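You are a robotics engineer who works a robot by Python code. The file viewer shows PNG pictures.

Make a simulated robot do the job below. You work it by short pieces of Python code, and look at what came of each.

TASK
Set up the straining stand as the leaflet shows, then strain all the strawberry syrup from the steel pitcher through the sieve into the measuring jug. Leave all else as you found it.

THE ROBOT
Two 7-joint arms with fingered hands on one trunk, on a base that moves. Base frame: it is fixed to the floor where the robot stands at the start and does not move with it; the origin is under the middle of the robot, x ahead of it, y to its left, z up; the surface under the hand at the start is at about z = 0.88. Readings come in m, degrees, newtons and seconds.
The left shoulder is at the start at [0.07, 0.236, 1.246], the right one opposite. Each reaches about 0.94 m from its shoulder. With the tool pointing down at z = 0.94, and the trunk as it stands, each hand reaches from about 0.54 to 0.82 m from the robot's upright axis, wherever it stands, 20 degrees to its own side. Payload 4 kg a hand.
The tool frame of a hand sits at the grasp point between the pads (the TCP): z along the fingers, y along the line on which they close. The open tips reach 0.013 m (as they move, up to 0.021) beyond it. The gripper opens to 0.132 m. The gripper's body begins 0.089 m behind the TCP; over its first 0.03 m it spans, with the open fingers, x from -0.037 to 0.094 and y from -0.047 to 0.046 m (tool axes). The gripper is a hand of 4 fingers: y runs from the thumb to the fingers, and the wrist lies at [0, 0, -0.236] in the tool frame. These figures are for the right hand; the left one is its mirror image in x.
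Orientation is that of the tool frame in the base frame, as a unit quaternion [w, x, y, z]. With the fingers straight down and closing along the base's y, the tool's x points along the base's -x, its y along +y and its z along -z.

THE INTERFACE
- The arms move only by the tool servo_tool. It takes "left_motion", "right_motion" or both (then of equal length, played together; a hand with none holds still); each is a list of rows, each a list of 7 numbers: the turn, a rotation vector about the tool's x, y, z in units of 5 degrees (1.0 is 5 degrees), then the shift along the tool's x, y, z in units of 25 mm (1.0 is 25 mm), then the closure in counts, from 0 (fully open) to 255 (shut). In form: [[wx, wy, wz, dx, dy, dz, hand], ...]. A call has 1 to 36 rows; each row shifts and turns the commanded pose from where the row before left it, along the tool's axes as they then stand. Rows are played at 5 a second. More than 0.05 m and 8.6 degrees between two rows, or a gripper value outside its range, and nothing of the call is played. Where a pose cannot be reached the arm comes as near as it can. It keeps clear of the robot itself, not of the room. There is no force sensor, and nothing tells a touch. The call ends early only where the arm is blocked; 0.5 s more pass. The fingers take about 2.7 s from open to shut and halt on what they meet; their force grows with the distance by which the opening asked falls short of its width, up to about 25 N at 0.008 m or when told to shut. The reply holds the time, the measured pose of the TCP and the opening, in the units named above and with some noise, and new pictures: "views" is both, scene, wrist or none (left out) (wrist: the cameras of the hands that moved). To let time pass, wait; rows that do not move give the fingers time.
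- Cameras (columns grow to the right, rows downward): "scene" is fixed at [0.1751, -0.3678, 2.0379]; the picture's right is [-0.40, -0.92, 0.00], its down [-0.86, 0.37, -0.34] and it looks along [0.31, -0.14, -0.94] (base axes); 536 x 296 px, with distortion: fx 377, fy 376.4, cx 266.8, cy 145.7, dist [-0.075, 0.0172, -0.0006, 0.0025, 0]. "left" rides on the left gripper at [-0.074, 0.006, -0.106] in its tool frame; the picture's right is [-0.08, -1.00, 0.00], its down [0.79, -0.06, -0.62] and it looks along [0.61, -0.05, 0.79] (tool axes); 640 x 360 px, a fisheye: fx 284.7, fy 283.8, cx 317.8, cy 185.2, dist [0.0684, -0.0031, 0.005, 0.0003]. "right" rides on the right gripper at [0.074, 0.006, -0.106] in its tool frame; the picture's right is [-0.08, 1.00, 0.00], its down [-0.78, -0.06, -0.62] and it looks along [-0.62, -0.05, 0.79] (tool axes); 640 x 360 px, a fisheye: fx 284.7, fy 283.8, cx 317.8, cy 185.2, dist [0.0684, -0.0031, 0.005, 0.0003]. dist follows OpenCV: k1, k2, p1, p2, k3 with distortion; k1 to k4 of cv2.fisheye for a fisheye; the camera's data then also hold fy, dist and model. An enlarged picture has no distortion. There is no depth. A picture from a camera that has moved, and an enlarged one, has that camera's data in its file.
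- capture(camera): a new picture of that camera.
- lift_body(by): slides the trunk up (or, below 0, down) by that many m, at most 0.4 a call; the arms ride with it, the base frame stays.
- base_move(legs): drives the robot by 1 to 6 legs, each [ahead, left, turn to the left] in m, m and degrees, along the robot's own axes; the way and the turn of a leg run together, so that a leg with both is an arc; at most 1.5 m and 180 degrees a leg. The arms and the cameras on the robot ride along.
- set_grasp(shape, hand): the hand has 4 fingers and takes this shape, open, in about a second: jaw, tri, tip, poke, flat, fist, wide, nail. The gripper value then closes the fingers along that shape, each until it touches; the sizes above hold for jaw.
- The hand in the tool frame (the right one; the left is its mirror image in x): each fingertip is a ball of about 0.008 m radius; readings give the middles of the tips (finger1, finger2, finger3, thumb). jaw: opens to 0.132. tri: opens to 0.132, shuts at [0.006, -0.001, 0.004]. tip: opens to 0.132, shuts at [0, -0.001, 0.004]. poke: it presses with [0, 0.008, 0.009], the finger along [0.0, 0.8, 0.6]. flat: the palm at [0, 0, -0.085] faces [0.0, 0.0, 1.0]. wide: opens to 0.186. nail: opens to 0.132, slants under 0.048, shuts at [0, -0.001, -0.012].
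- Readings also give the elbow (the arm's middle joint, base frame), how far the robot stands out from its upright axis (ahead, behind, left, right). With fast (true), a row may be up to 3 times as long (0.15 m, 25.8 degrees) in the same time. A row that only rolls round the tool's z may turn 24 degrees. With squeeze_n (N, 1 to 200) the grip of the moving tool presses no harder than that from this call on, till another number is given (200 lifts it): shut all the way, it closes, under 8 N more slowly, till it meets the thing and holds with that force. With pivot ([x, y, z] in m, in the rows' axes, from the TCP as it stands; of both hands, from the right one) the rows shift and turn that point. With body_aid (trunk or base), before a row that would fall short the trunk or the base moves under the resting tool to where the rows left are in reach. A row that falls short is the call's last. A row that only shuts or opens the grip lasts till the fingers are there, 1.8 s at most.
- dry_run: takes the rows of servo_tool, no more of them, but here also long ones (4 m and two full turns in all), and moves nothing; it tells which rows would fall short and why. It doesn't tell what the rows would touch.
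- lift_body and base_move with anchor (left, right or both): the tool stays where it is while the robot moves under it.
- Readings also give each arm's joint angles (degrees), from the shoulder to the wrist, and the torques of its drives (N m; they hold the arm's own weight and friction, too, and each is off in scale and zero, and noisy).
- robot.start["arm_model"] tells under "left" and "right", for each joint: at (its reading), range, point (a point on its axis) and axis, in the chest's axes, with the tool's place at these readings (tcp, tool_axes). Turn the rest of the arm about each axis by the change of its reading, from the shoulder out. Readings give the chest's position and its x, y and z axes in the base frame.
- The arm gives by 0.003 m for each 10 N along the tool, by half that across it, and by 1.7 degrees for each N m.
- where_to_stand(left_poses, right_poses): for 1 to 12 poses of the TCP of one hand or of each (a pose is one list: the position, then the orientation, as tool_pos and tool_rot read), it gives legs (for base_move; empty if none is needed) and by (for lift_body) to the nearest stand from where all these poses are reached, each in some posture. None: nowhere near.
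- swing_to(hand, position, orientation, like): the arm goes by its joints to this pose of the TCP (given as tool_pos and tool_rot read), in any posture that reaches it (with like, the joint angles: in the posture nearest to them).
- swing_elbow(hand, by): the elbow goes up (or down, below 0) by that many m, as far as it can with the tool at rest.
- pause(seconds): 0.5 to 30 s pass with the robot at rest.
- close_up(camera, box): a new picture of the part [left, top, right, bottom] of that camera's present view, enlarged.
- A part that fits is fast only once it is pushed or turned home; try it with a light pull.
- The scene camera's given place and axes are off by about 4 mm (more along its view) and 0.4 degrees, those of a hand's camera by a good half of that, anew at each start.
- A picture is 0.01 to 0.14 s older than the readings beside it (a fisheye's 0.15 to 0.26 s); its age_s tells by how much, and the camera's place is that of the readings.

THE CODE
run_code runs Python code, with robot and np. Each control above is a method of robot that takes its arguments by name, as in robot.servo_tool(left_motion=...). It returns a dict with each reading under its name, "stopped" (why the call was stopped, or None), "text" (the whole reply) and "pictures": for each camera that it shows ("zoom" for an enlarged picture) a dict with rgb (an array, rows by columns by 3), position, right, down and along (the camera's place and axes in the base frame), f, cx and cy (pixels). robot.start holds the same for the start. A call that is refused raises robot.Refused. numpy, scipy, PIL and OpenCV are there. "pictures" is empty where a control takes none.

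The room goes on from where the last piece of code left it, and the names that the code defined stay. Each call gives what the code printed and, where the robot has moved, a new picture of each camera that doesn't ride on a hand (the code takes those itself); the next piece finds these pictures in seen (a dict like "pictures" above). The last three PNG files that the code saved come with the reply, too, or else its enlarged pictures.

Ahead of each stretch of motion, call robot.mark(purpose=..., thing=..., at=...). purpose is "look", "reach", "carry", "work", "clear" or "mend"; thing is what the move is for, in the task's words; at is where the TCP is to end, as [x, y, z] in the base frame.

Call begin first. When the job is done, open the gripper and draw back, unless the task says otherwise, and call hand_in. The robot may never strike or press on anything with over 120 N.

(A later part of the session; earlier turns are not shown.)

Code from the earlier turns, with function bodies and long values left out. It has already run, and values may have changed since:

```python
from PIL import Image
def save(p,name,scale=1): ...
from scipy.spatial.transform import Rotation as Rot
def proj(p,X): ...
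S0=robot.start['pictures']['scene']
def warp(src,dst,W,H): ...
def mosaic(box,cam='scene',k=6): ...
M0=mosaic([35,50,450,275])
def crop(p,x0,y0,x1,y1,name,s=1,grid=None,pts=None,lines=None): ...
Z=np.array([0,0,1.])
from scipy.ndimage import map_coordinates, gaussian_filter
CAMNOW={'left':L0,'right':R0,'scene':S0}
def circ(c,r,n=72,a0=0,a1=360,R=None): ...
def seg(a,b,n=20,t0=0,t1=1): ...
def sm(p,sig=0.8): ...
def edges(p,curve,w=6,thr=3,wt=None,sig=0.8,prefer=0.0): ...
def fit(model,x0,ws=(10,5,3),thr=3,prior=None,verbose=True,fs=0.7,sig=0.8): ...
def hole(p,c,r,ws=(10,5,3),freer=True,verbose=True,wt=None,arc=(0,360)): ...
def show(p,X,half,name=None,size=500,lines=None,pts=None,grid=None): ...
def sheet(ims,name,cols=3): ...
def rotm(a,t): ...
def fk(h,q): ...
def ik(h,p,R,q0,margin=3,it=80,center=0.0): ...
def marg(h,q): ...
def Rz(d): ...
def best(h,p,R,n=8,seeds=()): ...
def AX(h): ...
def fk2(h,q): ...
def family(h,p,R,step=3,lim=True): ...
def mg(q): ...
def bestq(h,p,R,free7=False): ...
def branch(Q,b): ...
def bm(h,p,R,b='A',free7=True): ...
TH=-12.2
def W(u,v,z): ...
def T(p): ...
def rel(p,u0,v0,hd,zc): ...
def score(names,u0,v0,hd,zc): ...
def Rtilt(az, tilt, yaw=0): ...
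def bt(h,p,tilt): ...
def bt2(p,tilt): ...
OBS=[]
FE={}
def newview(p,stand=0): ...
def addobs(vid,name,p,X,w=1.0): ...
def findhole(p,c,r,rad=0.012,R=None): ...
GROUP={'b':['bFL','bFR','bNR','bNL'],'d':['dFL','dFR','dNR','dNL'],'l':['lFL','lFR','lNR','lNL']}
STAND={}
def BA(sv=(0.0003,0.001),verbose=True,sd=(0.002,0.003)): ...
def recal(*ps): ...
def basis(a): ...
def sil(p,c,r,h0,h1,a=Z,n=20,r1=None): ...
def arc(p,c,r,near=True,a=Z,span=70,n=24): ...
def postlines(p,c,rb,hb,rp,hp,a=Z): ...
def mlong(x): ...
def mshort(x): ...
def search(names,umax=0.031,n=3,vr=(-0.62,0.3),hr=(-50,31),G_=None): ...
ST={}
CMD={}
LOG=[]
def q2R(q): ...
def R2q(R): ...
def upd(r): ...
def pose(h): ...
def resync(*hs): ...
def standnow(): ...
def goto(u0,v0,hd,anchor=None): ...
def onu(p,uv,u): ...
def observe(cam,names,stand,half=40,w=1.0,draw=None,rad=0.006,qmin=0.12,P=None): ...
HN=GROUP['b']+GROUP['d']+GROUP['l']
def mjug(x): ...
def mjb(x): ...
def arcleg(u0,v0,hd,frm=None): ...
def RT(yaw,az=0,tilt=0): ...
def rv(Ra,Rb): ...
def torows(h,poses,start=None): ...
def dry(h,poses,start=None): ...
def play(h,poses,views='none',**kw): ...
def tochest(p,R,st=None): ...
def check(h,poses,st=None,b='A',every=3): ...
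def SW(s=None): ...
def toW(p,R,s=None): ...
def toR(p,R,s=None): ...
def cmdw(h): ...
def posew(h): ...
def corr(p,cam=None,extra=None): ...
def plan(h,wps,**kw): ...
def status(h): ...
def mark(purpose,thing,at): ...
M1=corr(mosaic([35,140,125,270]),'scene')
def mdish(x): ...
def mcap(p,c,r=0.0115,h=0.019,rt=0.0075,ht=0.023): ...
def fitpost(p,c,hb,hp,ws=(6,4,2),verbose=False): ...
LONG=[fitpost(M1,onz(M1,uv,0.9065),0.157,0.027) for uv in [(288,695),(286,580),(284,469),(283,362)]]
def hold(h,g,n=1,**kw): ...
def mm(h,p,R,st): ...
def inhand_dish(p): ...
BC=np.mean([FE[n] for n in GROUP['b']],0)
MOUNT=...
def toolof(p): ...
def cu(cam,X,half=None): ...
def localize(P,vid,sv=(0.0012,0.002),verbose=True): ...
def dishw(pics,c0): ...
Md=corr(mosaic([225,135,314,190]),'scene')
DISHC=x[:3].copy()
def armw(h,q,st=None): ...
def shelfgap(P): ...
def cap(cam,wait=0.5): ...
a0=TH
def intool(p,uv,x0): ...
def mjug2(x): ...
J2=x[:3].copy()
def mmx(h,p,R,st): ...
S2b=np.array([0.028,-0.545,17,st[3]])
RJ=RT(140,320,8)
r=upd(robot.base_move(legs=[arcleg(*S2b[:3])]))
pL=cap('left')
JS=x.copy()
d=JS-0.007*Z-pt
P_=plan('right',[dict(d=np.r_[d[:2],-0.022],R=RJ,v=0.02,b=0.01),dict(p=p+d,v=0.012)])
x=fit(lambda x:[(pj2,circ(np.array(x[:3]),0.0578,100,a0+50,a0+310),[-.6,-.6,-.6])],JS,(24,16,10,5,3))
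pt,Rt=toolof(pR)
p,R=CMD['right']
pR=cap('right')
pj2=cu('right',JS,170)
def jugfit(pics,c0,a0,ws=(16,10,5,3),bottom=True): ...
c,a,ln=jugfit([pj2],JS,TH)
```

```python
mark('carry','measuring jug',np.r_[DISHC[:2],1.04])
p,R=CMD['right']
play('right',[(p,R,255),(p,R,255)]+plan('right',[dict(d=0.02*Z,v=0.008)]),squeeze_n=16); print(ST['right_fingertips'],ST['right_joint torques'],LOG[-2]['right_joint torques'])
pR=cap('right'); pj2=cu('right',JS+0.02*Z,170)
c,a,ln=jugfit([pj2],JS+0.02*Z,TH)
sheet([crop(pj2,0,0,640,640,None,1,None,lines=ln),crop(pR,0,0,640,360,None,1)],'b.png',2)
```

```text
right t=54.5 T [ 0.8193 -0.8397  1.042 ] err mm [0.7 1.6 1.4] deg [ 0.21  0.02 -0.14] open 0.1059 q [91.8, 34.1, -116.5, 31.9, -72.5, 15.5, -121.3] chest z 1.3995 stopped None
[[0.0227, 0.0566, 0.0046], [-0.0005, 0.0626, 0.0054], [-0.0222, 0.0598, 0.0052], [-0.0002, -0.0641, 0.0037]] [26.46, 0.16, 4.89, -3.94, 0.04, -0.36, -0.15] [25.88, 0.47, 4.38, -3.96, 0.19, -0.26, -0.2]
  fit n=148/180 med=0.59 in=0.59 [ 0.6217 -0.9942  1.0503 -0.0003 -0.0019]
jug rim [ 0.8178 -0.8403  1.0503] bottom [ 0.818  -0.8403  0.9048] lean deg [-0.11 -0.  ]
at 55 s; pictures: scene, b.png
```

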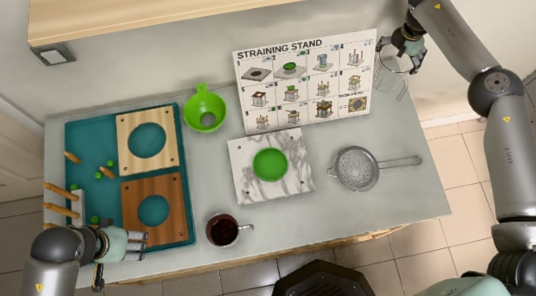

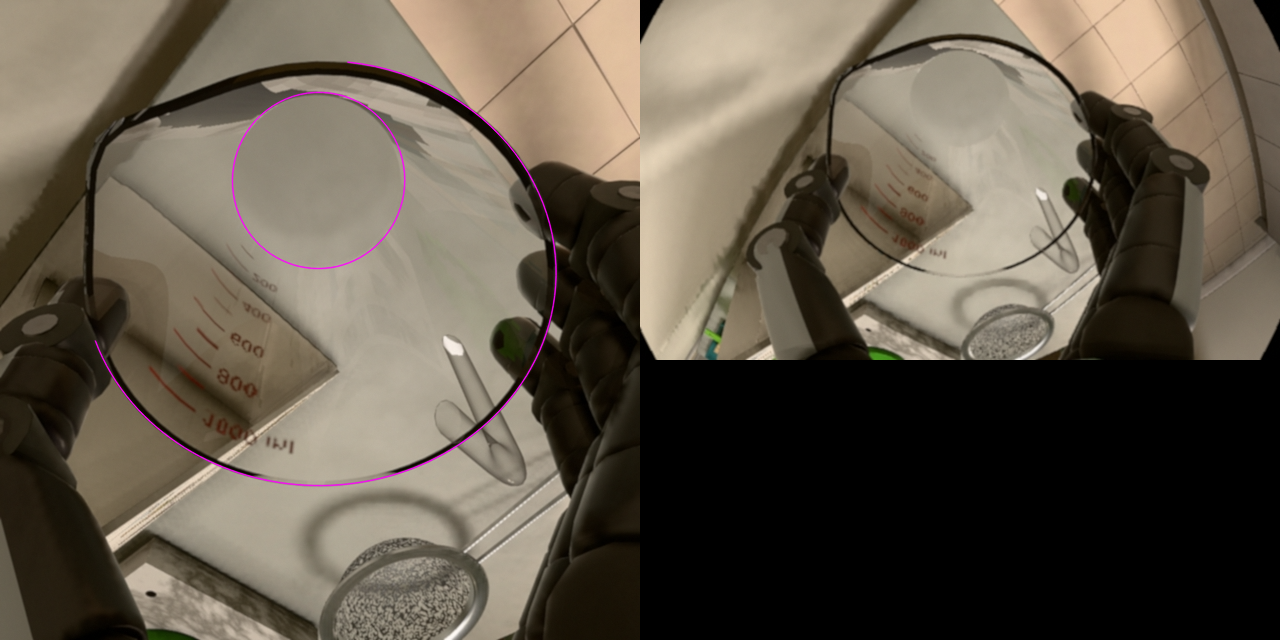

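```python
p,R=cmdw('right'); pt,Rt=toolof(pR); off=c-pt   # rim centre from the TCP
Rput=Rz(-92)@R; tgt=np.r_[DISHC[:2],0.908+0.149+0.028]-Rz(-92)@off
P_=plan('right',[dict(p=W(0.70,-0.85,1.095),b=0.05),dict(p=W(0.59,-0.79,1.13),R=Rz(-20)@R,b=0.06),dict(p=W(0.575,-0.55,1.125),R=Rz(-70)@R,b=0.06),dict(p=tgt+0.025*Z,R=Rput,b=0.02),dict(p=tgt,v=0.02)],v=0.035); print(len(P_)); dry('right',P_)
gaps=[]
for a_ in P_[::2]:
    m,qq=mm('right',*toW(*a_[:2]),standnow()); gaps.append((round(m),round(shelfgap(armw('right',qq)[2]),3)))
print(gaps)
```

```text
22
every row is in reach
[(17, np.float64(0.079)), (16, np.float64(0.069)), (12, np.float64(0.048)), (10, np.float64(0.064)), (9, np.float64(0.086)), (10, np.float64(0.09)), (15, np.float64(0.094)), (17, np.float64(0.095)), (18, np.float64(0.097)), (17, np.float64(0.099)), (16, np.float64(0.115))]
at 55 s; pictures: scene
```

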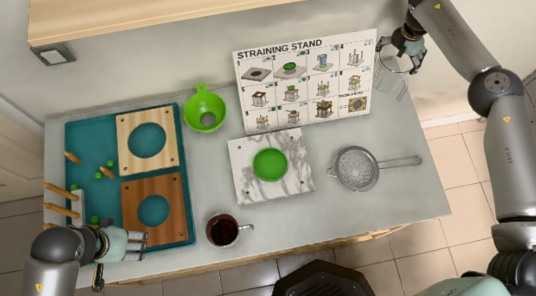

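```python
play('right',P_); print(ST['right_fingertips'])
pR=cap('right'); v_=observe('right',GROUP['b'],3,P=pR); localize(pR,v_)
pL=cap('left'); v2=observe('left',GROUP['b']+['dFR','dNR','lFR','lNR'],3,P=pL); localize(pL,v2)
c0=toolof(pR)[0]+Rz(-92)@off; pj2=cu('right',c0,170)
c,a,ln=jugfit([pj2],c0,TH-92); print('bottom - dish',T(c-0.1455*a-DISHC)*1000)
pjl=cu('left',BC+0.05*Z,45)
dl=[circ(np.r_[DISHC[:2],0.919],r_) for r_ in (0.0552,0.0506)]
sheet([crop(pj2,0,0,640,640,None,1,None,lines=ln+dl),crop(pjl,0,0,640,640,None,1,lines=ln+dl)],'b.png',2)
```

```text
right t=59.9 T [ 0.5944 -0.3933  1.0754] err mm [ 0.7  1.9 -0. ] deg [-0.3  -0.1  -0.18] open 0.1052 q [104.1, -3.7, -123.4, 61.5, -73.2, 32.5, 32.3] chest z 1.3992 stopped None
[[0.0227, 0.0566, 0.0046], [-0.0005, 0.0626, 0.0054], [-0.0222, 0.0598, 0.0052], [-0.0002, -0.0641, 0.0037]]
  bFL [-2.3 -2. ] 0.0102 0.15 ok
  bFR [-0.5  2.2] 0.0107 0.07 skip
  bNL [4.9 0.6] 0.0096 0.05 skip
 loc right 1 [-0.2  2.  -0.  -1.8 -0.1  0.1] cost 3.6
  bFL [ 6.7 -9.7] 0.0093 -0.02 skip
  bFR [  7.2 -11.9] 0.0103 0.0 skip
  bNR [-1.1  0. ] 0.0102 0.41 ok
  bNL [-7.6 -0.4] 0.0103 -0.0 skip
  dFR [-1.1 -0.2] 0.0118 0.37 ok
  dNR [-1.1 -0.7] 0.012 0.2 ok
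  lFR [-1.9  0.1] 0.0116 0.31 ok
  lNR [-1.2 -0.2] 0.0116 0.39 ok
 loc left 5 [ 0.9  0.2  0.7 -1.2 -0.7  0.4] cost 2.6
  fit n=138/180 med=0.59 in=0.62 [ 0.4975 -0.5078  1.0858 -0.0088 -0.0173]
jug rim [ 0.5936 -0.3912  1.0858] bottom [ 0.5963 -0.3919  0.9403] lean deg [-1.07  0.28]
bottom - dish [ 3.4681  2.861  24.3992]
at 60 s; pictures: scene, b.png
```

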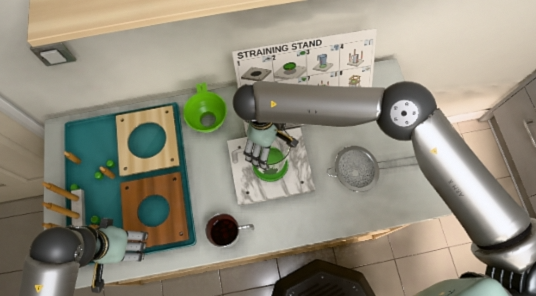

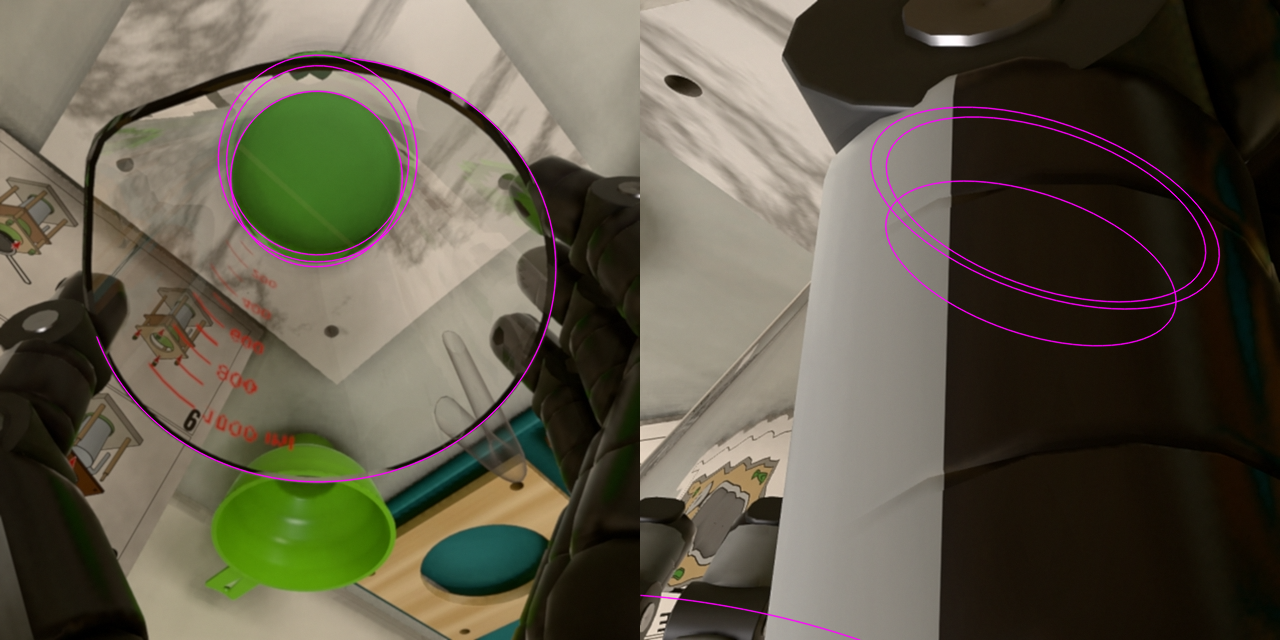

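```python
OBS[:]=[o for o in OBS if o[0]!=v_]
v_=observe('right',['dFR','lNR','lFR','dFL','lNL'],3,P=cap('right')); pR=CAMNOW['right']; localize(pR,v_)
pj2=cu('right',c0,170); c,a,ln=jugfit([pj2],c0,TH-92); print('bottom - dish',T(c-0.1455*a-DISHC)*1000,'rim - dish',T(c-DISHC)*1000)
Ms=cu('scene',BC+0.08*Z)
x=fit(lambda x:[(Ms,circ(np.array([x[0],x[1],c[2]]),0.0578,60,TH-150,TH-20),[-.6,-.6,-.6])],c[:2],(10,5,3)); print('rim by scene - dish',T(np.r_[x,0]-DISHC)[:2]*1000)
crop(Ms,100,0,436,294,'a.png',3,lines=[circ(np.r_[x,c[2]],0.0578),ln[1]]+dl)
```

```text
dFR [-5.1 -1.2] 0.0115 0.06 skip
  lNR [-1.3  1.3] 0.0117 0.3 ok
  lFR [-9.2 -3.4] 0.0129 -0.0 skip
  dFL [-4.9 -1.5] 0.0131 -0.01 skip
  lNL [ 2.3 -5.8] 0.012 0.0 skip
 loc right 1 [-1.   0.1  0.4 -0.  -1.3  0.4] cost 1.3
  fit n=140/180 med=0.60 in=0.61 [ 0.4967 -0.5094  1.0843 -0.0109 -0.0163]
jug rim [ 0.5931 -0.3929  1.0843] bottom [ 0.5958 -0.394   0.9389] lean deg [-1.05  0.41]
bottom - dish [ 2.9114  0.8208 22.9992] rim - dish [  0.2522   1.8698 168.4711]
  fit n=29/60 med=0.43 in=0.86 [ 0.4999 -0.5101]
rim by scene - dish [3.5049 1.8426]
at 60 s; pictures: a.png
```

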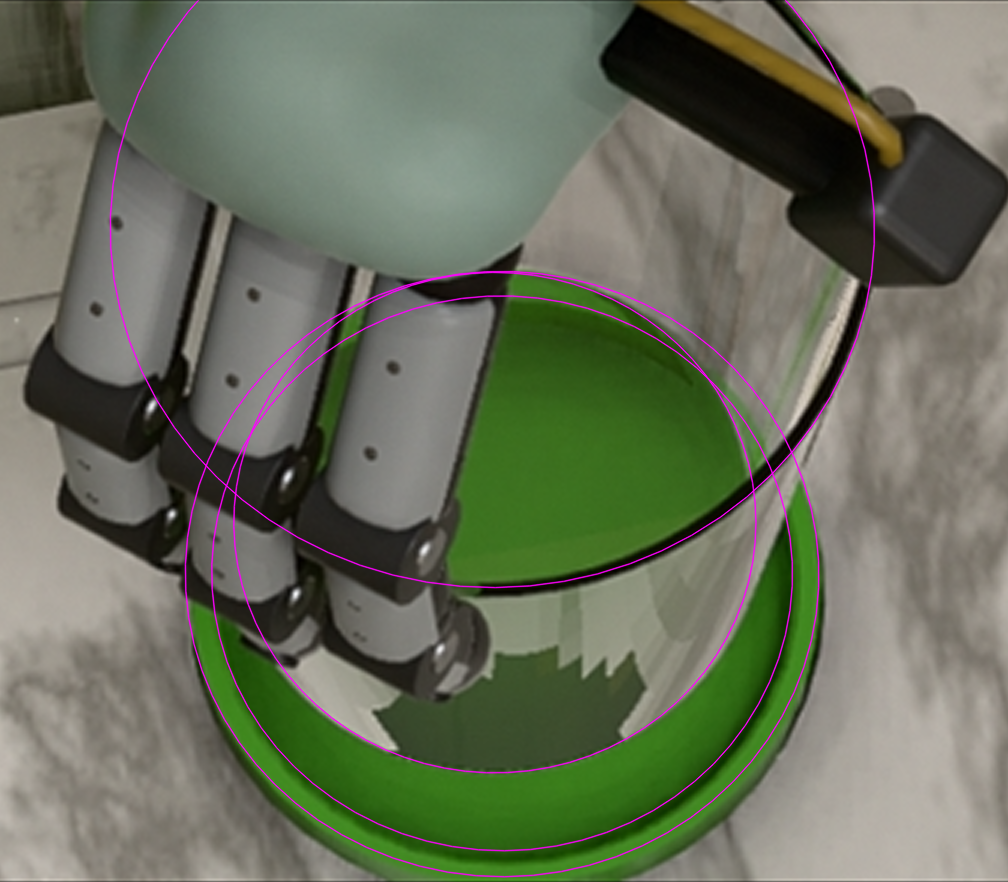

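```python
pt0,Rt0=toolof(pR); in0=Rt0.T@(c-pt0)
play('right',plan('right',[dict(d=W(-0.0025,-0.0012,-0.012),v=0.012,b=0.004),dict(d=-0.016*Z,v=0.007)])); print(ST['right_fingertips'],ST['right_joint torques'],LOG[-2]['right_joint torques'])
pR=cap('right'); c0=c-0.028*Z; pj2=cu('right',c0,170); c,a,ln=jugfit([pj2],c0,TH-92); pt,Rt=toolof(pR); print('in hand change',(Rt.T@(c-pt)-in0)*1000)
Ms=cu('scene',BC+0.06*Z); crop(Ms,100,0,436,294,'a.png',3,lines=[ln[0],ln[1]])
```

```text
right t=61.2 T [ 0.5921 -0.3949  1.0467] err mm [ 0.9  1.5 -0.7] deg [-0.3  -0.1  -0.18] open 0.1052 q [101.3, -3.8, -123.9, 60.9, -71.6, 30.4, 32.9] chest z 1.3993 stopped None
[[0.0233, 0.0566, 0.0049], [-0.0005, 0.0626, 0.0054], [-0.0227, 0.0577, 0.0056], [-0.0002, -0.0641, 0.0037]] [24.27, 0.87, 6.17, -4.86, -0.04, -0.06, -0.23] [25.15, 1.5, 6.58, -4.87, -0.27, 0.05, -0.18]
  fit n=143/180 med=0.52 in=0.64 [ 0.4939 -0.5094  1.0568 -0.0323 -0.008 ]
jug rim [ 0.5903 -0.3935  1.0568] bottom [ 0.5925 -0.3979  0.9113] lean deg [-0.84  1.71]
in hand change [-0.2297 -0.0722  0.0266]
at 61 s; pictures: scene, a.png
```

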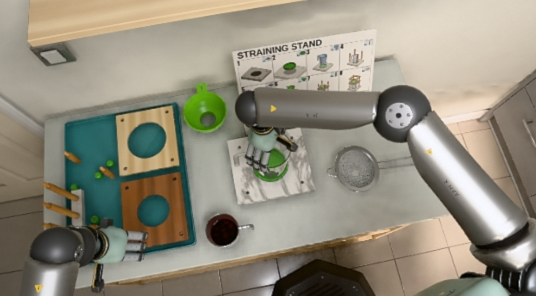

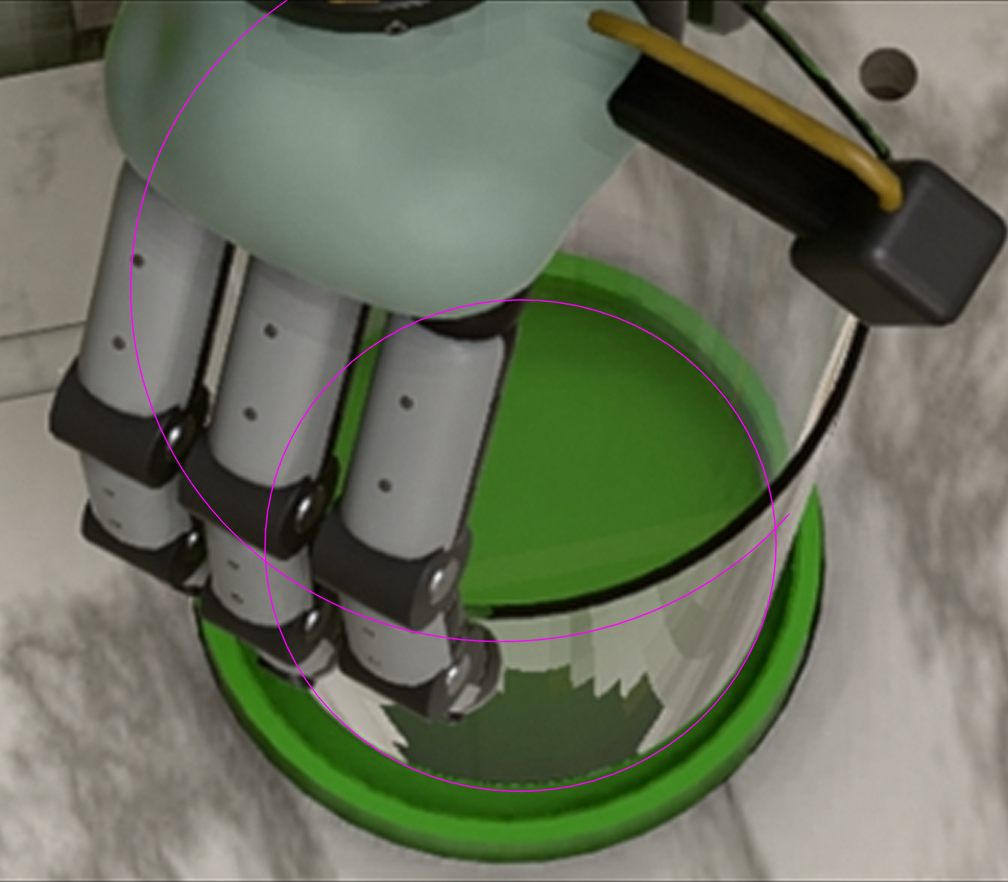

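```python
S2=np.array([0.025,-0.462,4,1.455])
for az in (65,70,75):
  for tilt in (30,40):
    print(az,tilt,[round(mm('right',W(u,v,1.08),RT(az,az,tilt),S2)[0]) for u,v in ((0.46,-0.75),(0.48,-0.77),(0.44,-0.78))],[round(mm('right',W(u,v,1.12),RT(az,az,tilt),S2)[0]) for u,v in ((0.46,-0.75),(0.48,-0.77),(0.44,-0.78))])
mark('clear','measuring jug',cmdw('right')[0]+0.055*Z)
hold('right',50)
r=upd(robot.lift_body(by=0.055)); resync(); print(standnow(),ST['trunk travel left (down, up)']); status('right')
pR=cap('right'); c0=c; pj2=cu('right',c0,140); c,a,ln=jugfit([pj2],c0,TH-92)
Ms=cu('scene',BC+0.06*Z); sheet([crop(Ms,100,0,436,294,None,2),crop(pj2,0,0,640,640,None,1,lines=ln)],'a.png',2)
```

```text
65 30 [-5, -5, -5] [-5, -5, -5]
65 40 [-5, -5, -5] [-5, -5, -5]
70 30 [-5, -5, -5] [-5, -5, -5]
70 40 [-5, -5, -5] [-5, -5, -5]
75 30 [-5, -5, -5] [-5, -5, -5]
75 40 [-5, -5, -5] [-5, -5, -5]
right t=63.2 T [ 0.5912 -0.3948  1.0459] err mm [-0.   1.6 -1.5] deg [-0.3  -0.1  -0.18] open 0.1492 q [101.2, -3.8, -123.9, 61.0, -71.5, 30.3, 32.9] chest z 1.3992 stopped None
[ 0.0265 -0.5449 16.8     1.4542] [-0.935, 0.005]
right t=64.5 T [ 0.5922 -0.3938  1.0995] err mm [0. 0. 0.] deg [0. 0. 0.] open 0.1492 q [101.8, -4.0, -125.1, 61.5, -70.3, 31.3, 33.8] chest z 1.4542 stopped None
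  fit n=159/180 med=0.34 in=0.78 [ 0.4947 -0.5112  1.0569 -0.003  -0.012 ]
jug rim [ 0.5916 -0.3951  1.0569] bottom [ 0.5934 -0.3951  0.9114] lean deg [-0.71  0.02]
at 64 s; pictures: scene, a.png
```

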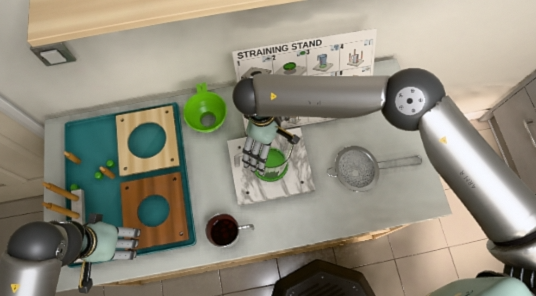

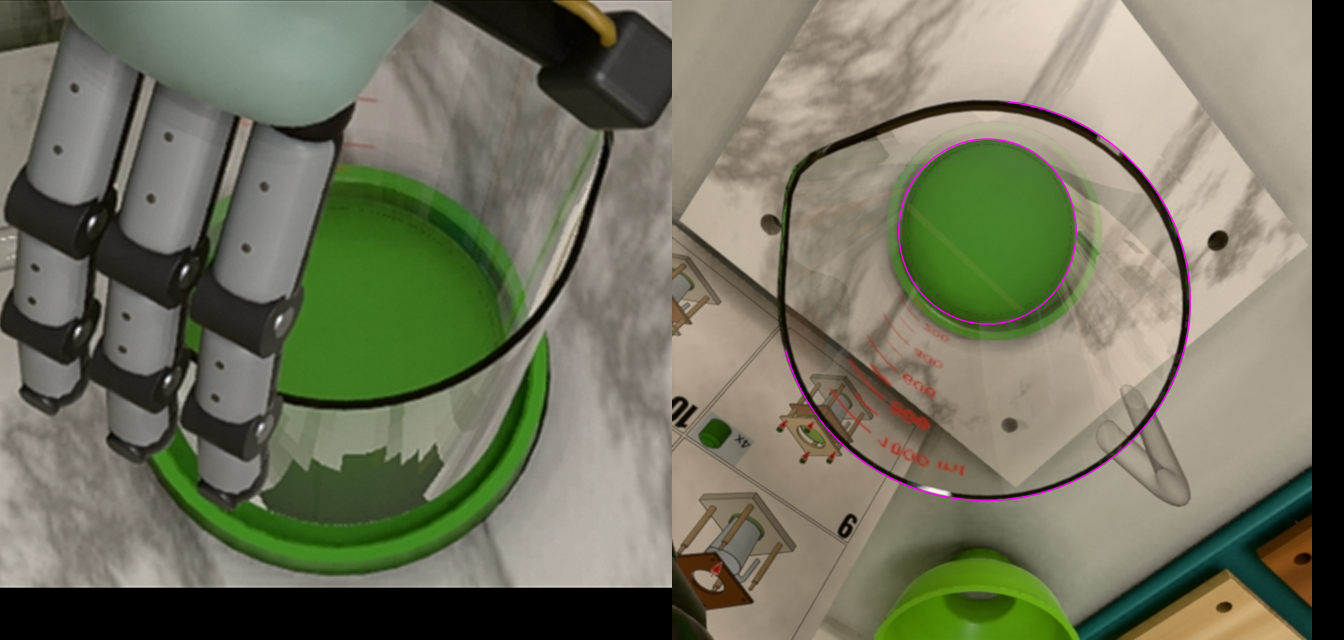

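```python
def viewtest(pt,Rt,targets):
    pc=pt+Rt@MOUNT['right'][0]; Rc=Rt@MOUNT['right'][1]
    P=dict(position=pc,right=Rc[:,0],down=Rc[:,1],along=Rc[:,2],f=284.7,fy=283.8,cx=317.8,cy=185.2,dist=np.array([0.0684,-0.0031,0.005,0.0003]),model='fisheye')
    return proj(P,targets),pc
HOLE={n[1:]:FE[n] for n in GROUP['b']}
tg=np.array([HOLE[n]+h*Z for n in ('NL','NR','FR','FL') for h in (0,0.26)])
res=[]
for u in (0.44,0.48,0.52):
  for v in (-0.72,-0.78,-0.84):
    for z in (1.06,1.12,1.16):
      for tilt in (20,35,50):
        for yaw in (50,60,70,80):
          for az in (yaw,yaw-35):
            R=RT(yaw,az,tilt); p=W(u,v,z); uv,pc=viewtest(p,R,tg)
            if uv[:,0].min()<215 or uv[:,0].max()>445 or uv[:,1].min()<15 or uv[:,1].max()>335: continue
            Q=family('right',*tochest(p,R,S2),step=3); Q=Q[(Q[:,2]<-30)&(Q[:,0]>20)&(Q[:,1]<85)&(Q[:,5]>-70)]
            if len(Q): k=mg(Q).min(1).argmax(); res.append((round(mg(Q[k]).min()),u,v,z,tilt,yaw,az,T(pc).round(2).tolist(),Q[k].round(0).tolist()))
res.sort(key=lambda t:-t[0]); print(len(res))
for r_ in res[:14]: print(r_)
print()
for r_ in [r_ for r_ in res if r_[7][0]<0.46][:8]: print(r_)
```

```text
70
(47, 0.52, -0.84, 1.06, 50, 70, 70, [0.47, -0.96, 1.07], [24.0, 84.0, -51.0, 91.0, -37.0, 38.0, -55.0])
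(45, 0.52, -0.72, 1.06, 50, 80, 80, [0.49, -0.85, 1.07], [53.0, 77.0, -79.0, 99.0, -37.0, 30.0, -52.0])
(45, 0.52, -0.78, 1.06, 50, 70, 70, [0.47, -0.9, 1.07], [24.0, 83.0, -52.0, 99.0, -33.0, 30.0, -49.0])
(44, 0.52, -0.78, 1.06, 50, 80, 80, [0.49, -0.91, 1.07], [57.0, 80.0, -84.0, 92.0, -40.0, 38.0, -58.0])
(42, 0.52, -0.84, 1.06, 50, 80, 80, [0.49, -0.97, 1.07], [71.0, 80.0, -99.0, 83.0, -42.0, 47.0, -64.0])
(39, 0.52, -0.72, 1.12, 50, 80, 80, [0.49, -0.85, 1.13], [74.0, 82.0, -94.0, 105.0, -39.0, 32.0, -46.0])
(39, 0.52, -0.78, 1.06, 35, 70, 70, [0.47, -0.89, 1.1], [69.0, 82.0, -92.0, 105.0, -44.0, 16.0, -43.0])
(38, 0.48, -0.72, 1.06, 50, 80, 80, [0.45, -0.85, 1.07], [42.0, 82.0, -71.0, 106.0, -35.0, 28.0, -52.0])
(38, 0.52, -0.72, 1.06, 50, 70, 70, [0.47, -0.84, 1.07], [41.0, 81.0, -70.0, 106.0, -29.0, 22.0, -43.0])
(38, 0.52, -0.78, 1.12, 50, 80, 80, [0.49, -0.91, 1.13], [62.0, 84.0, -80.0, 98.0, -46.0, 38.0, -55.0])
(37, 0.48, -0.78, 1.06, 35, 80, 80, [0.45, -0.9, 1.1], [84.0, 84.0, -109.0, 107.0, -46.0, 21.0, -52.0])
(37, 0.52, -0.78, 1.06, 35, 80, 80, [0.49, -0.9, 1.1], [83.0, 78.0, -106.0, 100.0, -47.0, 23.0, -52.0])
(36, 0.52, -0.72, 1.06, 35, 80, 80, [0.49, -0.84, 1.1], [71.0, 75.0, -91.0, 105.0, -48.0, 16.0, -46.0])
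(34, 0.52, -0.72, 1.06, 35, 70, 70, [0.47, -0.83, 1.1], [61.0, 78.0, -82.0, 110.0, -45.0, 9.0, -37.0])

(38, 0.48, -0.72, 1.06, 50, 80, 80, [0.45, -0.85, 1.07], [42.0, 82.0, -71.0, 106.0, -35.0, 28.0, -52.0])
(37, 0.48, -0.78, 1.06, 35, 80, 80, [0.45, -0.9, 1.1], [84.0, 84.0, -109.0, 107.0, -46.0, 21.0, -52.0])
(31, 0.48, -0.72, 1.06, 35, 80, 80, [0.45, -0.84, 1.1], [59.0, 80.0, -81.0, 113.0, -48.0, 13.0, -46.0])
(27, 0.48, -0.72, 1.06, 35, 70, 70, [0.43, -0.83, 1.1], [48.0, 83.0, -72.0, 117.0, -43.0, 6.0, -37.0])
(26, 0.48, -0.72, 1.12, 35, 80, 80, [0.45, -0.84, 1.16], [89.0, 83.0, -103.0, 118.0, -51.0, 17.0, -40.0])
(26, 0.48, -0.84, 1.06, 35, 80, 80, [0.45, -0.96, 1.1], [22.0, 84.0, -40.0, 98.0, -58.0, 24.0, -64.0])
(24, 0.48, -0.72, 1.16, 35, 80, 80, [0.45, -0.84, 1.2], [99.0, 85.0, -106.0, 120.0, -56.0, 20.0, -37.0])
(20, 0.48, -0.72, 1.12, 20, 70, 70, [0.44, -0.82, 1.19], [104.0, 76.0, -114.0, 124.0, -60.0, 4.0, -19.0])
at 64 s; pictures: none, as the robot has not moved
```

```python
def carried(p,R,snew):
    s=standnow(); pc_t,Rc_t=tochest(p,R,snew); Q=Rz(s[2]+TH); return Q@pc_t+W(s[0],s[1],s[3]),Q@Rc_t
pob,Rob=carried(W(0.50,-0.715,1.10),RT(74,74,34),S2); print(T(pob))
mark('clear','measuring jug',pob)
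P_=plan('right',[dict(d=W(0,-0.04,0.02),b=0.03),dict(p=pob,R=Rob,g=0)]); dry('right',P_)
play('right',P_)
mark('reach','long post',LONG[3]+0.148*Z)
r=upd(robot.base_move(legs=[arcleg(*S2[:3])])); resync(); CUR=4; STAND[4]=STAND[3].copy(); print(standnow(),r['stopped']); status('right'); status('left')
pR=cap('right'); vr=observe('right',HN,4,P=pR,rad=0.012,half=30,draw='c.png')
pL=cap('left'); vl=observe('left',HN,4,P=pL,rad=0.012)
Image.fromarray(np.vstack([pL['rgb'],pR['rgb']])).resize((960,1080),Image.LANCZOS).save('a.png')
```

```text
[ 0.5457 -0.6864  1.0992]
every row is in reach
right t=67.8 T [ 0.5436 -0.687   1.0982] err mm [-2.1 -0.6 -1. ] deg [-0.13 -0.26  0.12] open 0.1857 q [106.6, 80.9, -125.9, 117.2, -43.3, 13.1, -34.0] chest z 1.451 stopped None
[ 0.0234 -0.4604  4.1     1.4512] None
right t=69.6 T [ 0.4979 -0.7154  1.0983] err mm [0. 0. 0.] deg [0. 0. 0.] open 0.1857 q [106.6, 80.9, -125.8, 117.2, -43.4, 13.1, -34.0] chest z 1.4512 stopped None
left t=69.6 T [ 0.5054 -0.0156  1.1823] err mm [0. 0. 0.] deg [0. 0. 0.] open 0.0547 q [121.6, 66.3, -123.4, 103.3, -75.2, 10.9, 0.4] chest z 1.4512 stopped None
  bFL [-8.  -0.6] 0.01 0.04 skip
  bFR [-3.5  0.5] 0.0102 0.34 ok
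  bNR [-3.1  0.3] 0.0103 0.47 ok
  bNL [-3.6 -0.5] 0.0101 0.46 ok
  dFL [-4.8 -3.8] 0.0112 0.16 ok
  dFR [ 7.3 -5.1] 0.0134 0.01 skip
  dNR [ 7.7 27.5] 0.0113 0.03 skip
  dNL [ 8.4 10.9] 0.0132 0.03 skip
  lFL [ -7.9 -19.6] 0.0112 0.02 skip
  lFR [-3.7 -3.8] 0.0445 0.0 skip
  lNR [-3.9 -6. ] 0.0102 0.15 skip
  lNL [ 3.9 -7.7] 0.0091 0.07 skip
  bFL [ 8.7 -4.2] 0.0106 0.11 skip
  bFR [-6.5 -0.4] 0.0101 0.05 skip
  bNR [-1.2  4.5] 0.0102 0.48 ok
  bNL [-1.6  4.7] 0.0103 0.54 ok
  dFL [-3.2  3.2] 0.0116 0.41 ok
  dFR [-2.6  4.3] 0.0118 0.44 ok
  lFL [-5.8  3.5] 0.0115 0.34 ok
  lFR [-4.8  4.8] 0.0116 0.39 ok
  lNR [-3.2  4.4] 0.0117 0.35 ok
  lNL [-3.8  3.3] 0.0116 0.37 ok
at 70 s; pictures: scene, c.png, a.png
```

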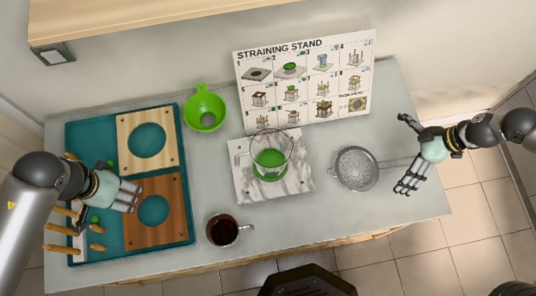

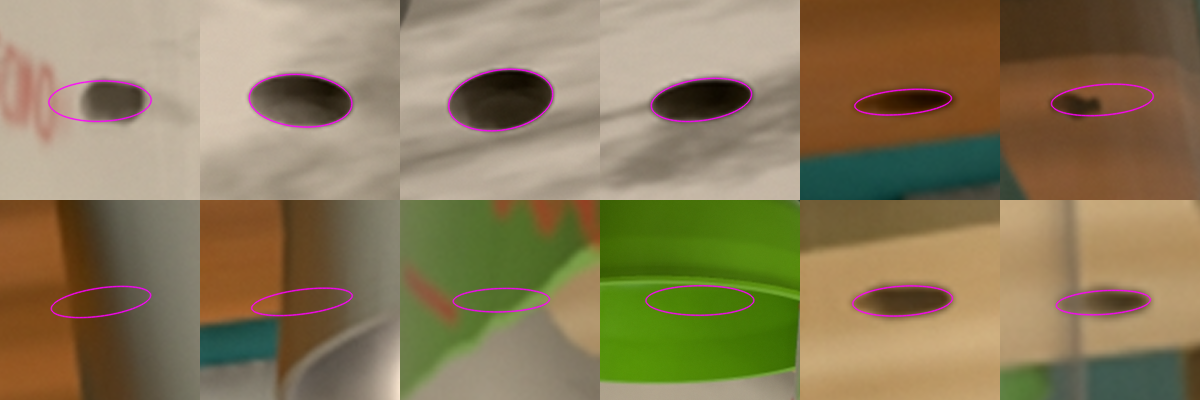

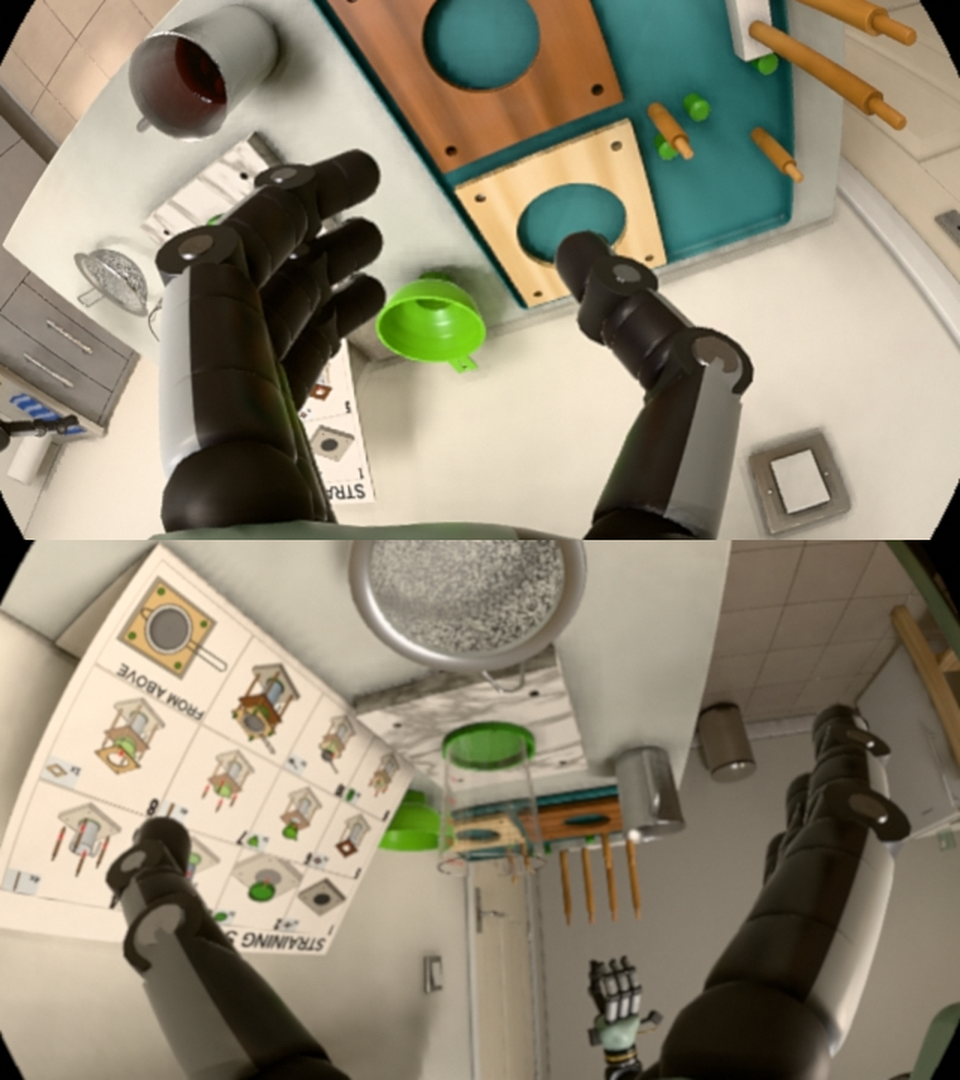

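```python
OBS[:]=[o for o in OBS if not(o[0]==vr and o[1]=='dFL')]
BA(sv=(0.001,0.002),sd=(0.006,0.008)); recal(M0,M1,S0,Md,pL,pR)
HOLE={n[1:]:FE[n].copy() for n in GROUP['b']}; BC=np.mean(list(HOLE.values()),0)
LONG=[fitpost(M1,np.r_[c[:2],0.9065],0.157,0.027) for c in LONG]; print([T(c).round(4).tolist() for c in LONG])
st=standnow()
for y in (120,135,150,165,180):
    print(y,[[round(mmx('left',c,RT(y,y+180,tilt),st)) for c in [LONG[3]+0.148*Z,LONG[3]+0.2*Z,HOLE['FR']+0.145*Z,HOLE['FR']+0.2*Z]] for tilt in (8,12)])
```

```text
cost 62.1 nobs 182
scene [-1.97 -0.86  3.16  3.67 -3.75 -5.41] +- [1.49 1.68 1.69 1.37 1.21 1.27]
left [ 1.56 -0.14 -2.04 -0.43  2.19  0.4 ] +- [0.56 0.85 1.04 0.84 1.01 1.02]
right [-0.76 -0.76  3.93  0.94 -2.06  2.07] +- [0.71 0.88 1.16 1.12 1.08 1.1 ]
res mm rms 0.064 worst [(1, 'lNR', 0.23), (21, 'lFL', 0.19), (4, 'dFL', 0.19), (21, 'dFR', 0.17)]
view rms [0.47 0.71 0.52 0.83 0.72 1.  ] stands {1: array([-2.49,  0.12, -1.83]), 2: array([-2.48,  0.54,  0.34]), 3: array([-2.49,  1.33, -0.95]), 4: array([-1.9 , -2.73, -0.68])}
bFL [ 0.6672 -0.3101  0.9075] [0.82 0.82 1.2 ]
bNR [ 0.5176 -0.4807  0.9075] [0.84 0.83 1.2 ]
dNL [0.4305 0.0549 0.9096] [0.89 0.82 1.21]
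lNL [0.6647 0.0558 0.9094] [0.92 0.86 1.21]
pattern 0.1701 0.1501
[[0.432, 0.2171, 0.9065], [0.4871, 0.2173, 0.9065], [0.5421, 0.2175, 0.9065], [0.5971, 0.2176, 0.9065]]
120 [[-5, -5, 13, 15], [-5, -5, 19, 20]]
135 [[-5, -5, 14, 15], [-5, -5, 20, 21]]
150 [[-5, -5, 14, 15], [4, 5, 19, 20]]
165 [[3, 4, 13, 14], [13, 14, 17, 18]]
180 [[9, 10, 10, 12], [19, 21, 14, 15]]
at 70 s; pictures: none, as the robot has not moved
```

```python
HG=0.148  # TCP above the post's lower shoulder
Rp=RT(180,0,12); Rh=RT(140,320,12); g=LONG[3]+HG*Z
way=[dict(p=g+W(-0.01,-0.03,0.075),R=Rp,g=175,b=0.02),dict(p=g+0.052*Z,v=0.02)]
P2=plan('left',way+[dict(p=g,b=0),dict(d=0.05*Z),dict(p=W(0.63,-0.1,1.12),R=RT(160,340,12)),dict(p=W(0.685,-0.33,1.12),R=Rh),dict(p=HOLE['FR']+(HG+0.05)*Z),dict(p=HOLE['FR']+HG*Z)]); print(len(P2)); dry('left',P2)
mark('reach','long post',g)
play('left',plan('left',way)); print(ST['left_fingertips'])
pL=cap('left'); save(pL,'a.png',1.5)
pp=cu('left',LONG[3]+0.13*Z,70); crop(pp,0,0,640,640,'b.png',1.5,lines=postlines(pp,LONG[3],0.009,0.157,0.005,0.027))
```

```text
31
every row is in reach
left t=72.5 T [0.5976 0.2149 1.1084] err mm [ 0.5 -2.7  1.9] deg [ 0.02 -0.   -0.07] open 0.0431 q [97.4, 51.8, -124.9, 39.0, -61.0, 27.9, -9.0] chest z 1.4535 stopped None
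[[-0.0229, 0.0289, 0.0051], [0.0, 0.0292, 0.0049], [0.0229, 0.0285, 0.0051], [-0.0001, -0.03, 0.0035]]
at 73 s; pictures: scene, a.png, b.png
```

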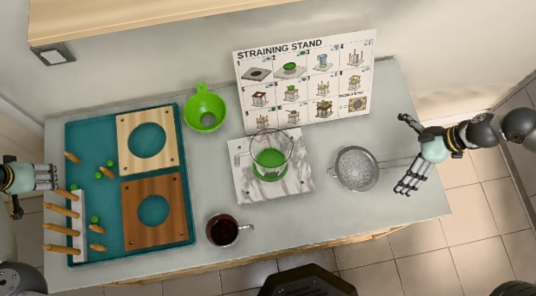

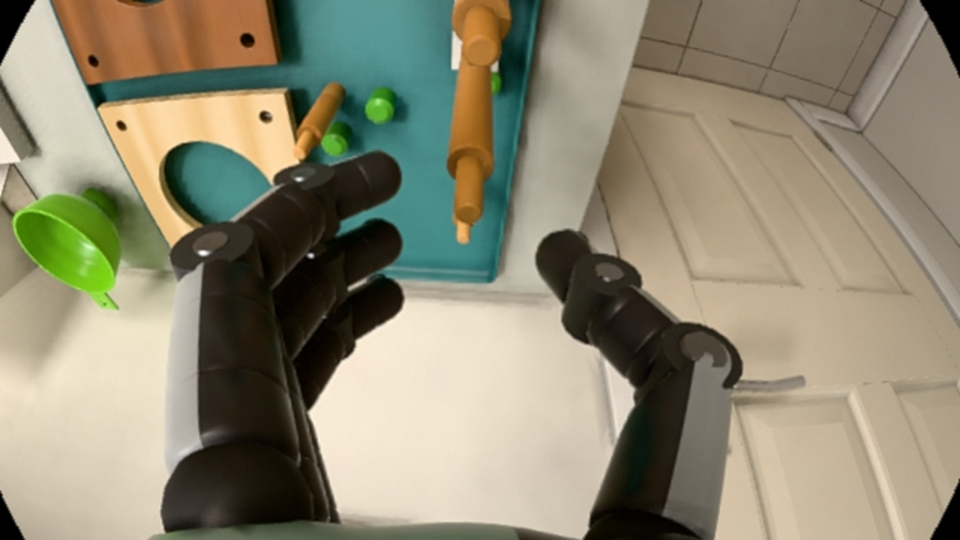

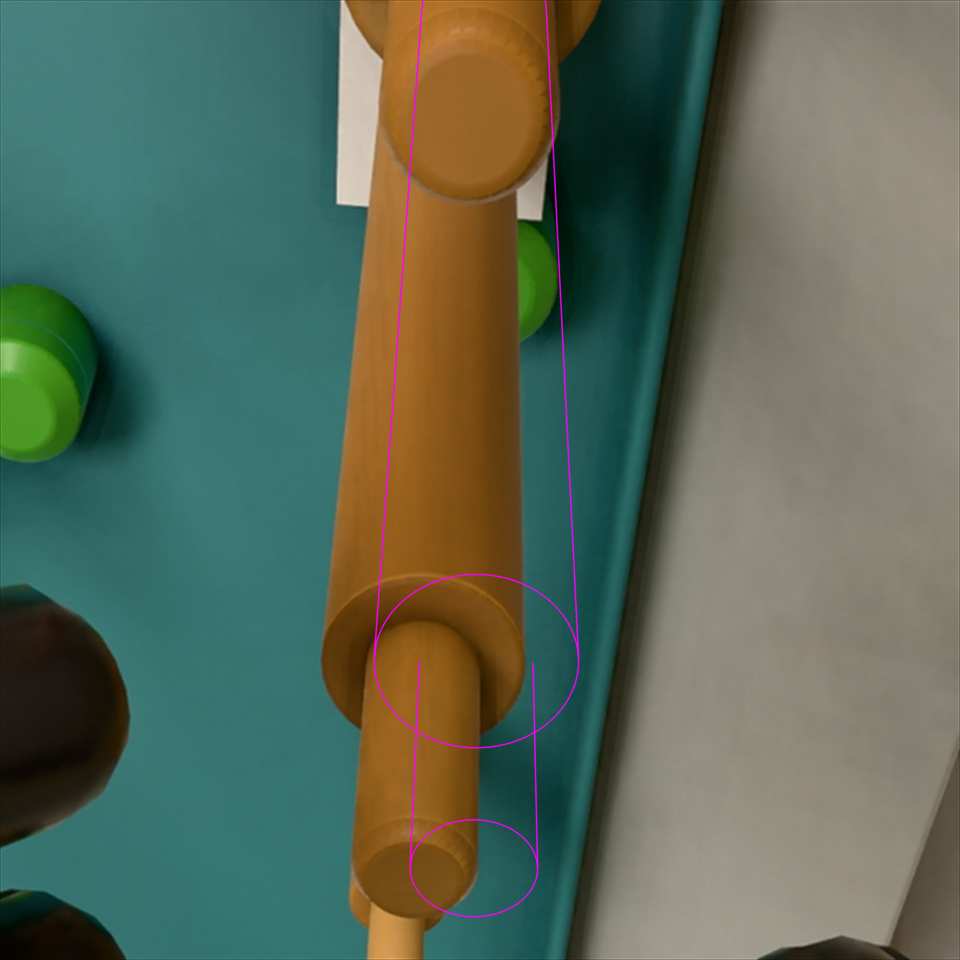

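```python
def loc(cam,names,half=40,sv=(0.002,0.003),rad=0.009,P=None,**kw):
    P=P or cap(cam); v=observe(cam,names,CUR,half=half,P=P,rad=rad,**kw); return localize(P,v,sv)
def mtop(p,c,a,hb,hp,hmin=0.1):
    a=a/np.linalg.norm(a); Rb=basis(a)
    return [(p,s) for s in sil(p,c,0.009,hmin,hb-0.002,a)]+[(p,s) for s in sil(p,c,0.005,hb+0.014,hb+hp-0.003,a,n=8)]+[(p,arc(p,c+hb*a,0.0089,True,a,80)),(p,arc(p,c+(hb+hp-0.0012)*a,0.0049,False,a,60))]
def coarse(model,x0,rng_,n=15,sig=1.5):
    """grid search in x,y on edge strength"""
    best_=None
    for dx in np.linspace(-rng_,rng_,n):
        for dy in np.linspace(-rng_,rng_,n):
            x=np.array(x0,float); x[0]+=dx; x[1]+=dy; s=0
            for m in model(x):
                p=m[0]; key='_g%g'%sig
                if key not in p:
                    im=sm(p,sig); gy_,gx_=np.gradient(im,axis=(0,1)); p[key]=gaussian_filter(np.sqrt(np.sqrt((gx_**2+gy_**2).sum(-1))),sig*1.5)
                q=proj(p,m[1]); s+=map_coordinates(p[key],[q[:,1],q[:,0]],order=1,cval=0).mean()
            if best_ is None or s>best_[0]: best_=(s,x)
    return best_[1]
def standingpost(p,c,hb,hp,hmin,rng_=0.006):
    m=lambda x:mtop(p,np.array([x[0],x[1],c[2]+x[2]]),Z,hb,hp,hmin)
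    x=coarse(m,[c[0],c[1],0],rng_,int(rng_/0.0004)|1); x=fit(m,x,(6,4,2),thr=1.5,prior=lambda x:[x[2]/0.0007])
    return np.array([x[0],x[1],c[2]+x[2]])
pL=loc('left',['dFL','dFR','lNL','lNR'],P=pL)
pp=cu('left',LONG[3]+0.14*Z,70); c=standingpost(pp,LONG[3],0.157,0.027,0.09); print('post',T(c),T(c-LONG[3])*1000)
pt,Rt=toolof(pL); print('tool',T(pt),'cmd',T(cmdw('left')[0]),'rot',np.degrees(T(Rot.from_matrix(Rt@cmdw('left')[1].T).as_rotvec())).round(2))
crop(pp,0,0,640,640,'b.png',1.2,lines=postlines(pp,c,0.009,0.157,0.005,0.027))
```

```text
dFL [ 0.4 -4.9] 0.012 0.54 ok
  dFR [ 0.2 -5. ] 0.0119 0.42 ok
  lNL [ 0.5 -5. ] 0.0118 0.43 ok
  lNR [ 0.3 -5.2] 0.0118 0.46 ok
 loc left 4 [ 4.3 -0.1  0.   0.2  1.6 -0.1] cost 5.2
  fit n=90/104 med=0.50 in=0.88 [0.629  0.0864 0.0011]
post [0.5966 0.2174 0.9076] [-0.5641 -0.1985  1.058 ]
tool [0.5988 0.219  1.1085] cmd [0.5971 0.2176 1.1065] rot [-0.07 -0.06 -0.18]
at 73 s; pictures: b.png
```

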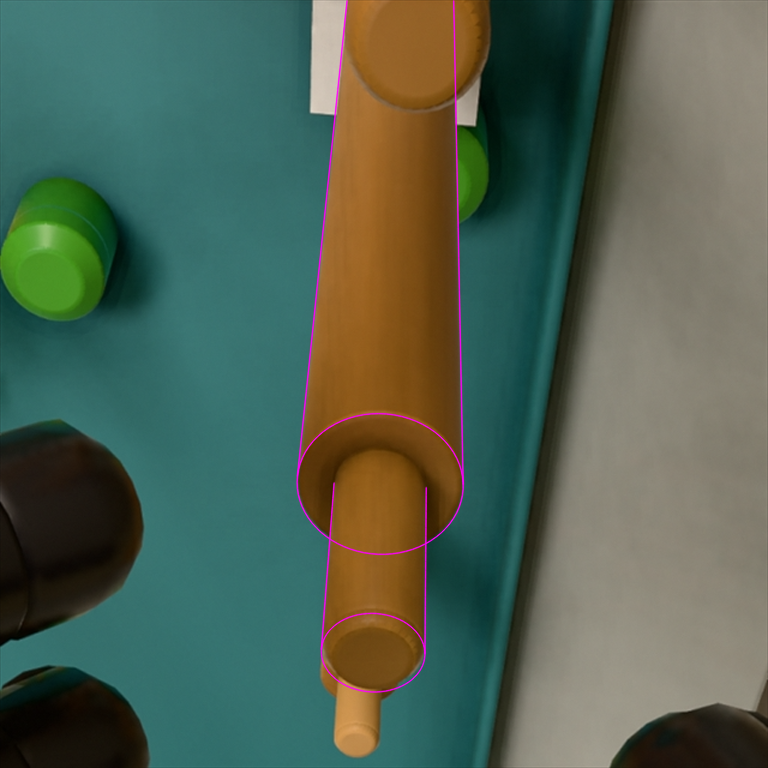

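```python
def trust(h,P,k=1.0,kr=0.5):
    pt,Rt=toR(*toolof(P)); p,R=CMD[h]; CMD[h]=(p+k*(pt-p),R@Rot.from_rotvec(kr*rv(R,Rt)).as_matrix())
    print(' trust',(T(pt-p)*1000).round(1),np.degrees(T(R@rv(R,Rt))).round(2))
trust('left',pL)
def tipmid(R): return R@np.array([0,-0.0005,0.0043])
g=np.r_[c[:2],0.9065+0.143]-tipmid(Rp)
play('left',plan('left',[dict(p=g+0.035*Z,R=Rp,v=0.02,b=0.005),dict(p=g,v=0.02)]))
pL=cap('left'); pp=cu('left',c+0.14*Z,80); c2=standingpost(pp,c,0.157,0.027,0.08); pt,Rt=toolof(pL)
print('axis at tip height, in tool',Rt.T@(np.r_[c2[:2],(pt+tipmid(Rt))[2]]-pt)*1000,'height on post',(pt+tipmid(Rt))[2]-c2[2])
crop(pp,0,0,640,640,'b.png',1.2,lines=postlines(pp,c2,0.009,0.157,0.005,0.027))
```

```text
trust [1.7 1.4 2. ] [-0.07 -0.06 -0.18]
left t=73.8 T [0.594  0.2119 1.0543] err mm [-1.7 -5.   0.6] deg [ 0.02 -0.   -0.07] open 0.0431 q [89.7, 51.1, -122.5, 37.5, -55.1, 27.6, -7.1] chest z 1.4535 stopped None
  fit n=52/104 med=0.32 in=0.94 [0.6301 0.0834 0.0006]
axis at tip height, in tool [ 1.4183 -2.1799  4.6004] height on post 0.14164438567357884
at 74 s; pictures: scene, b.png
```

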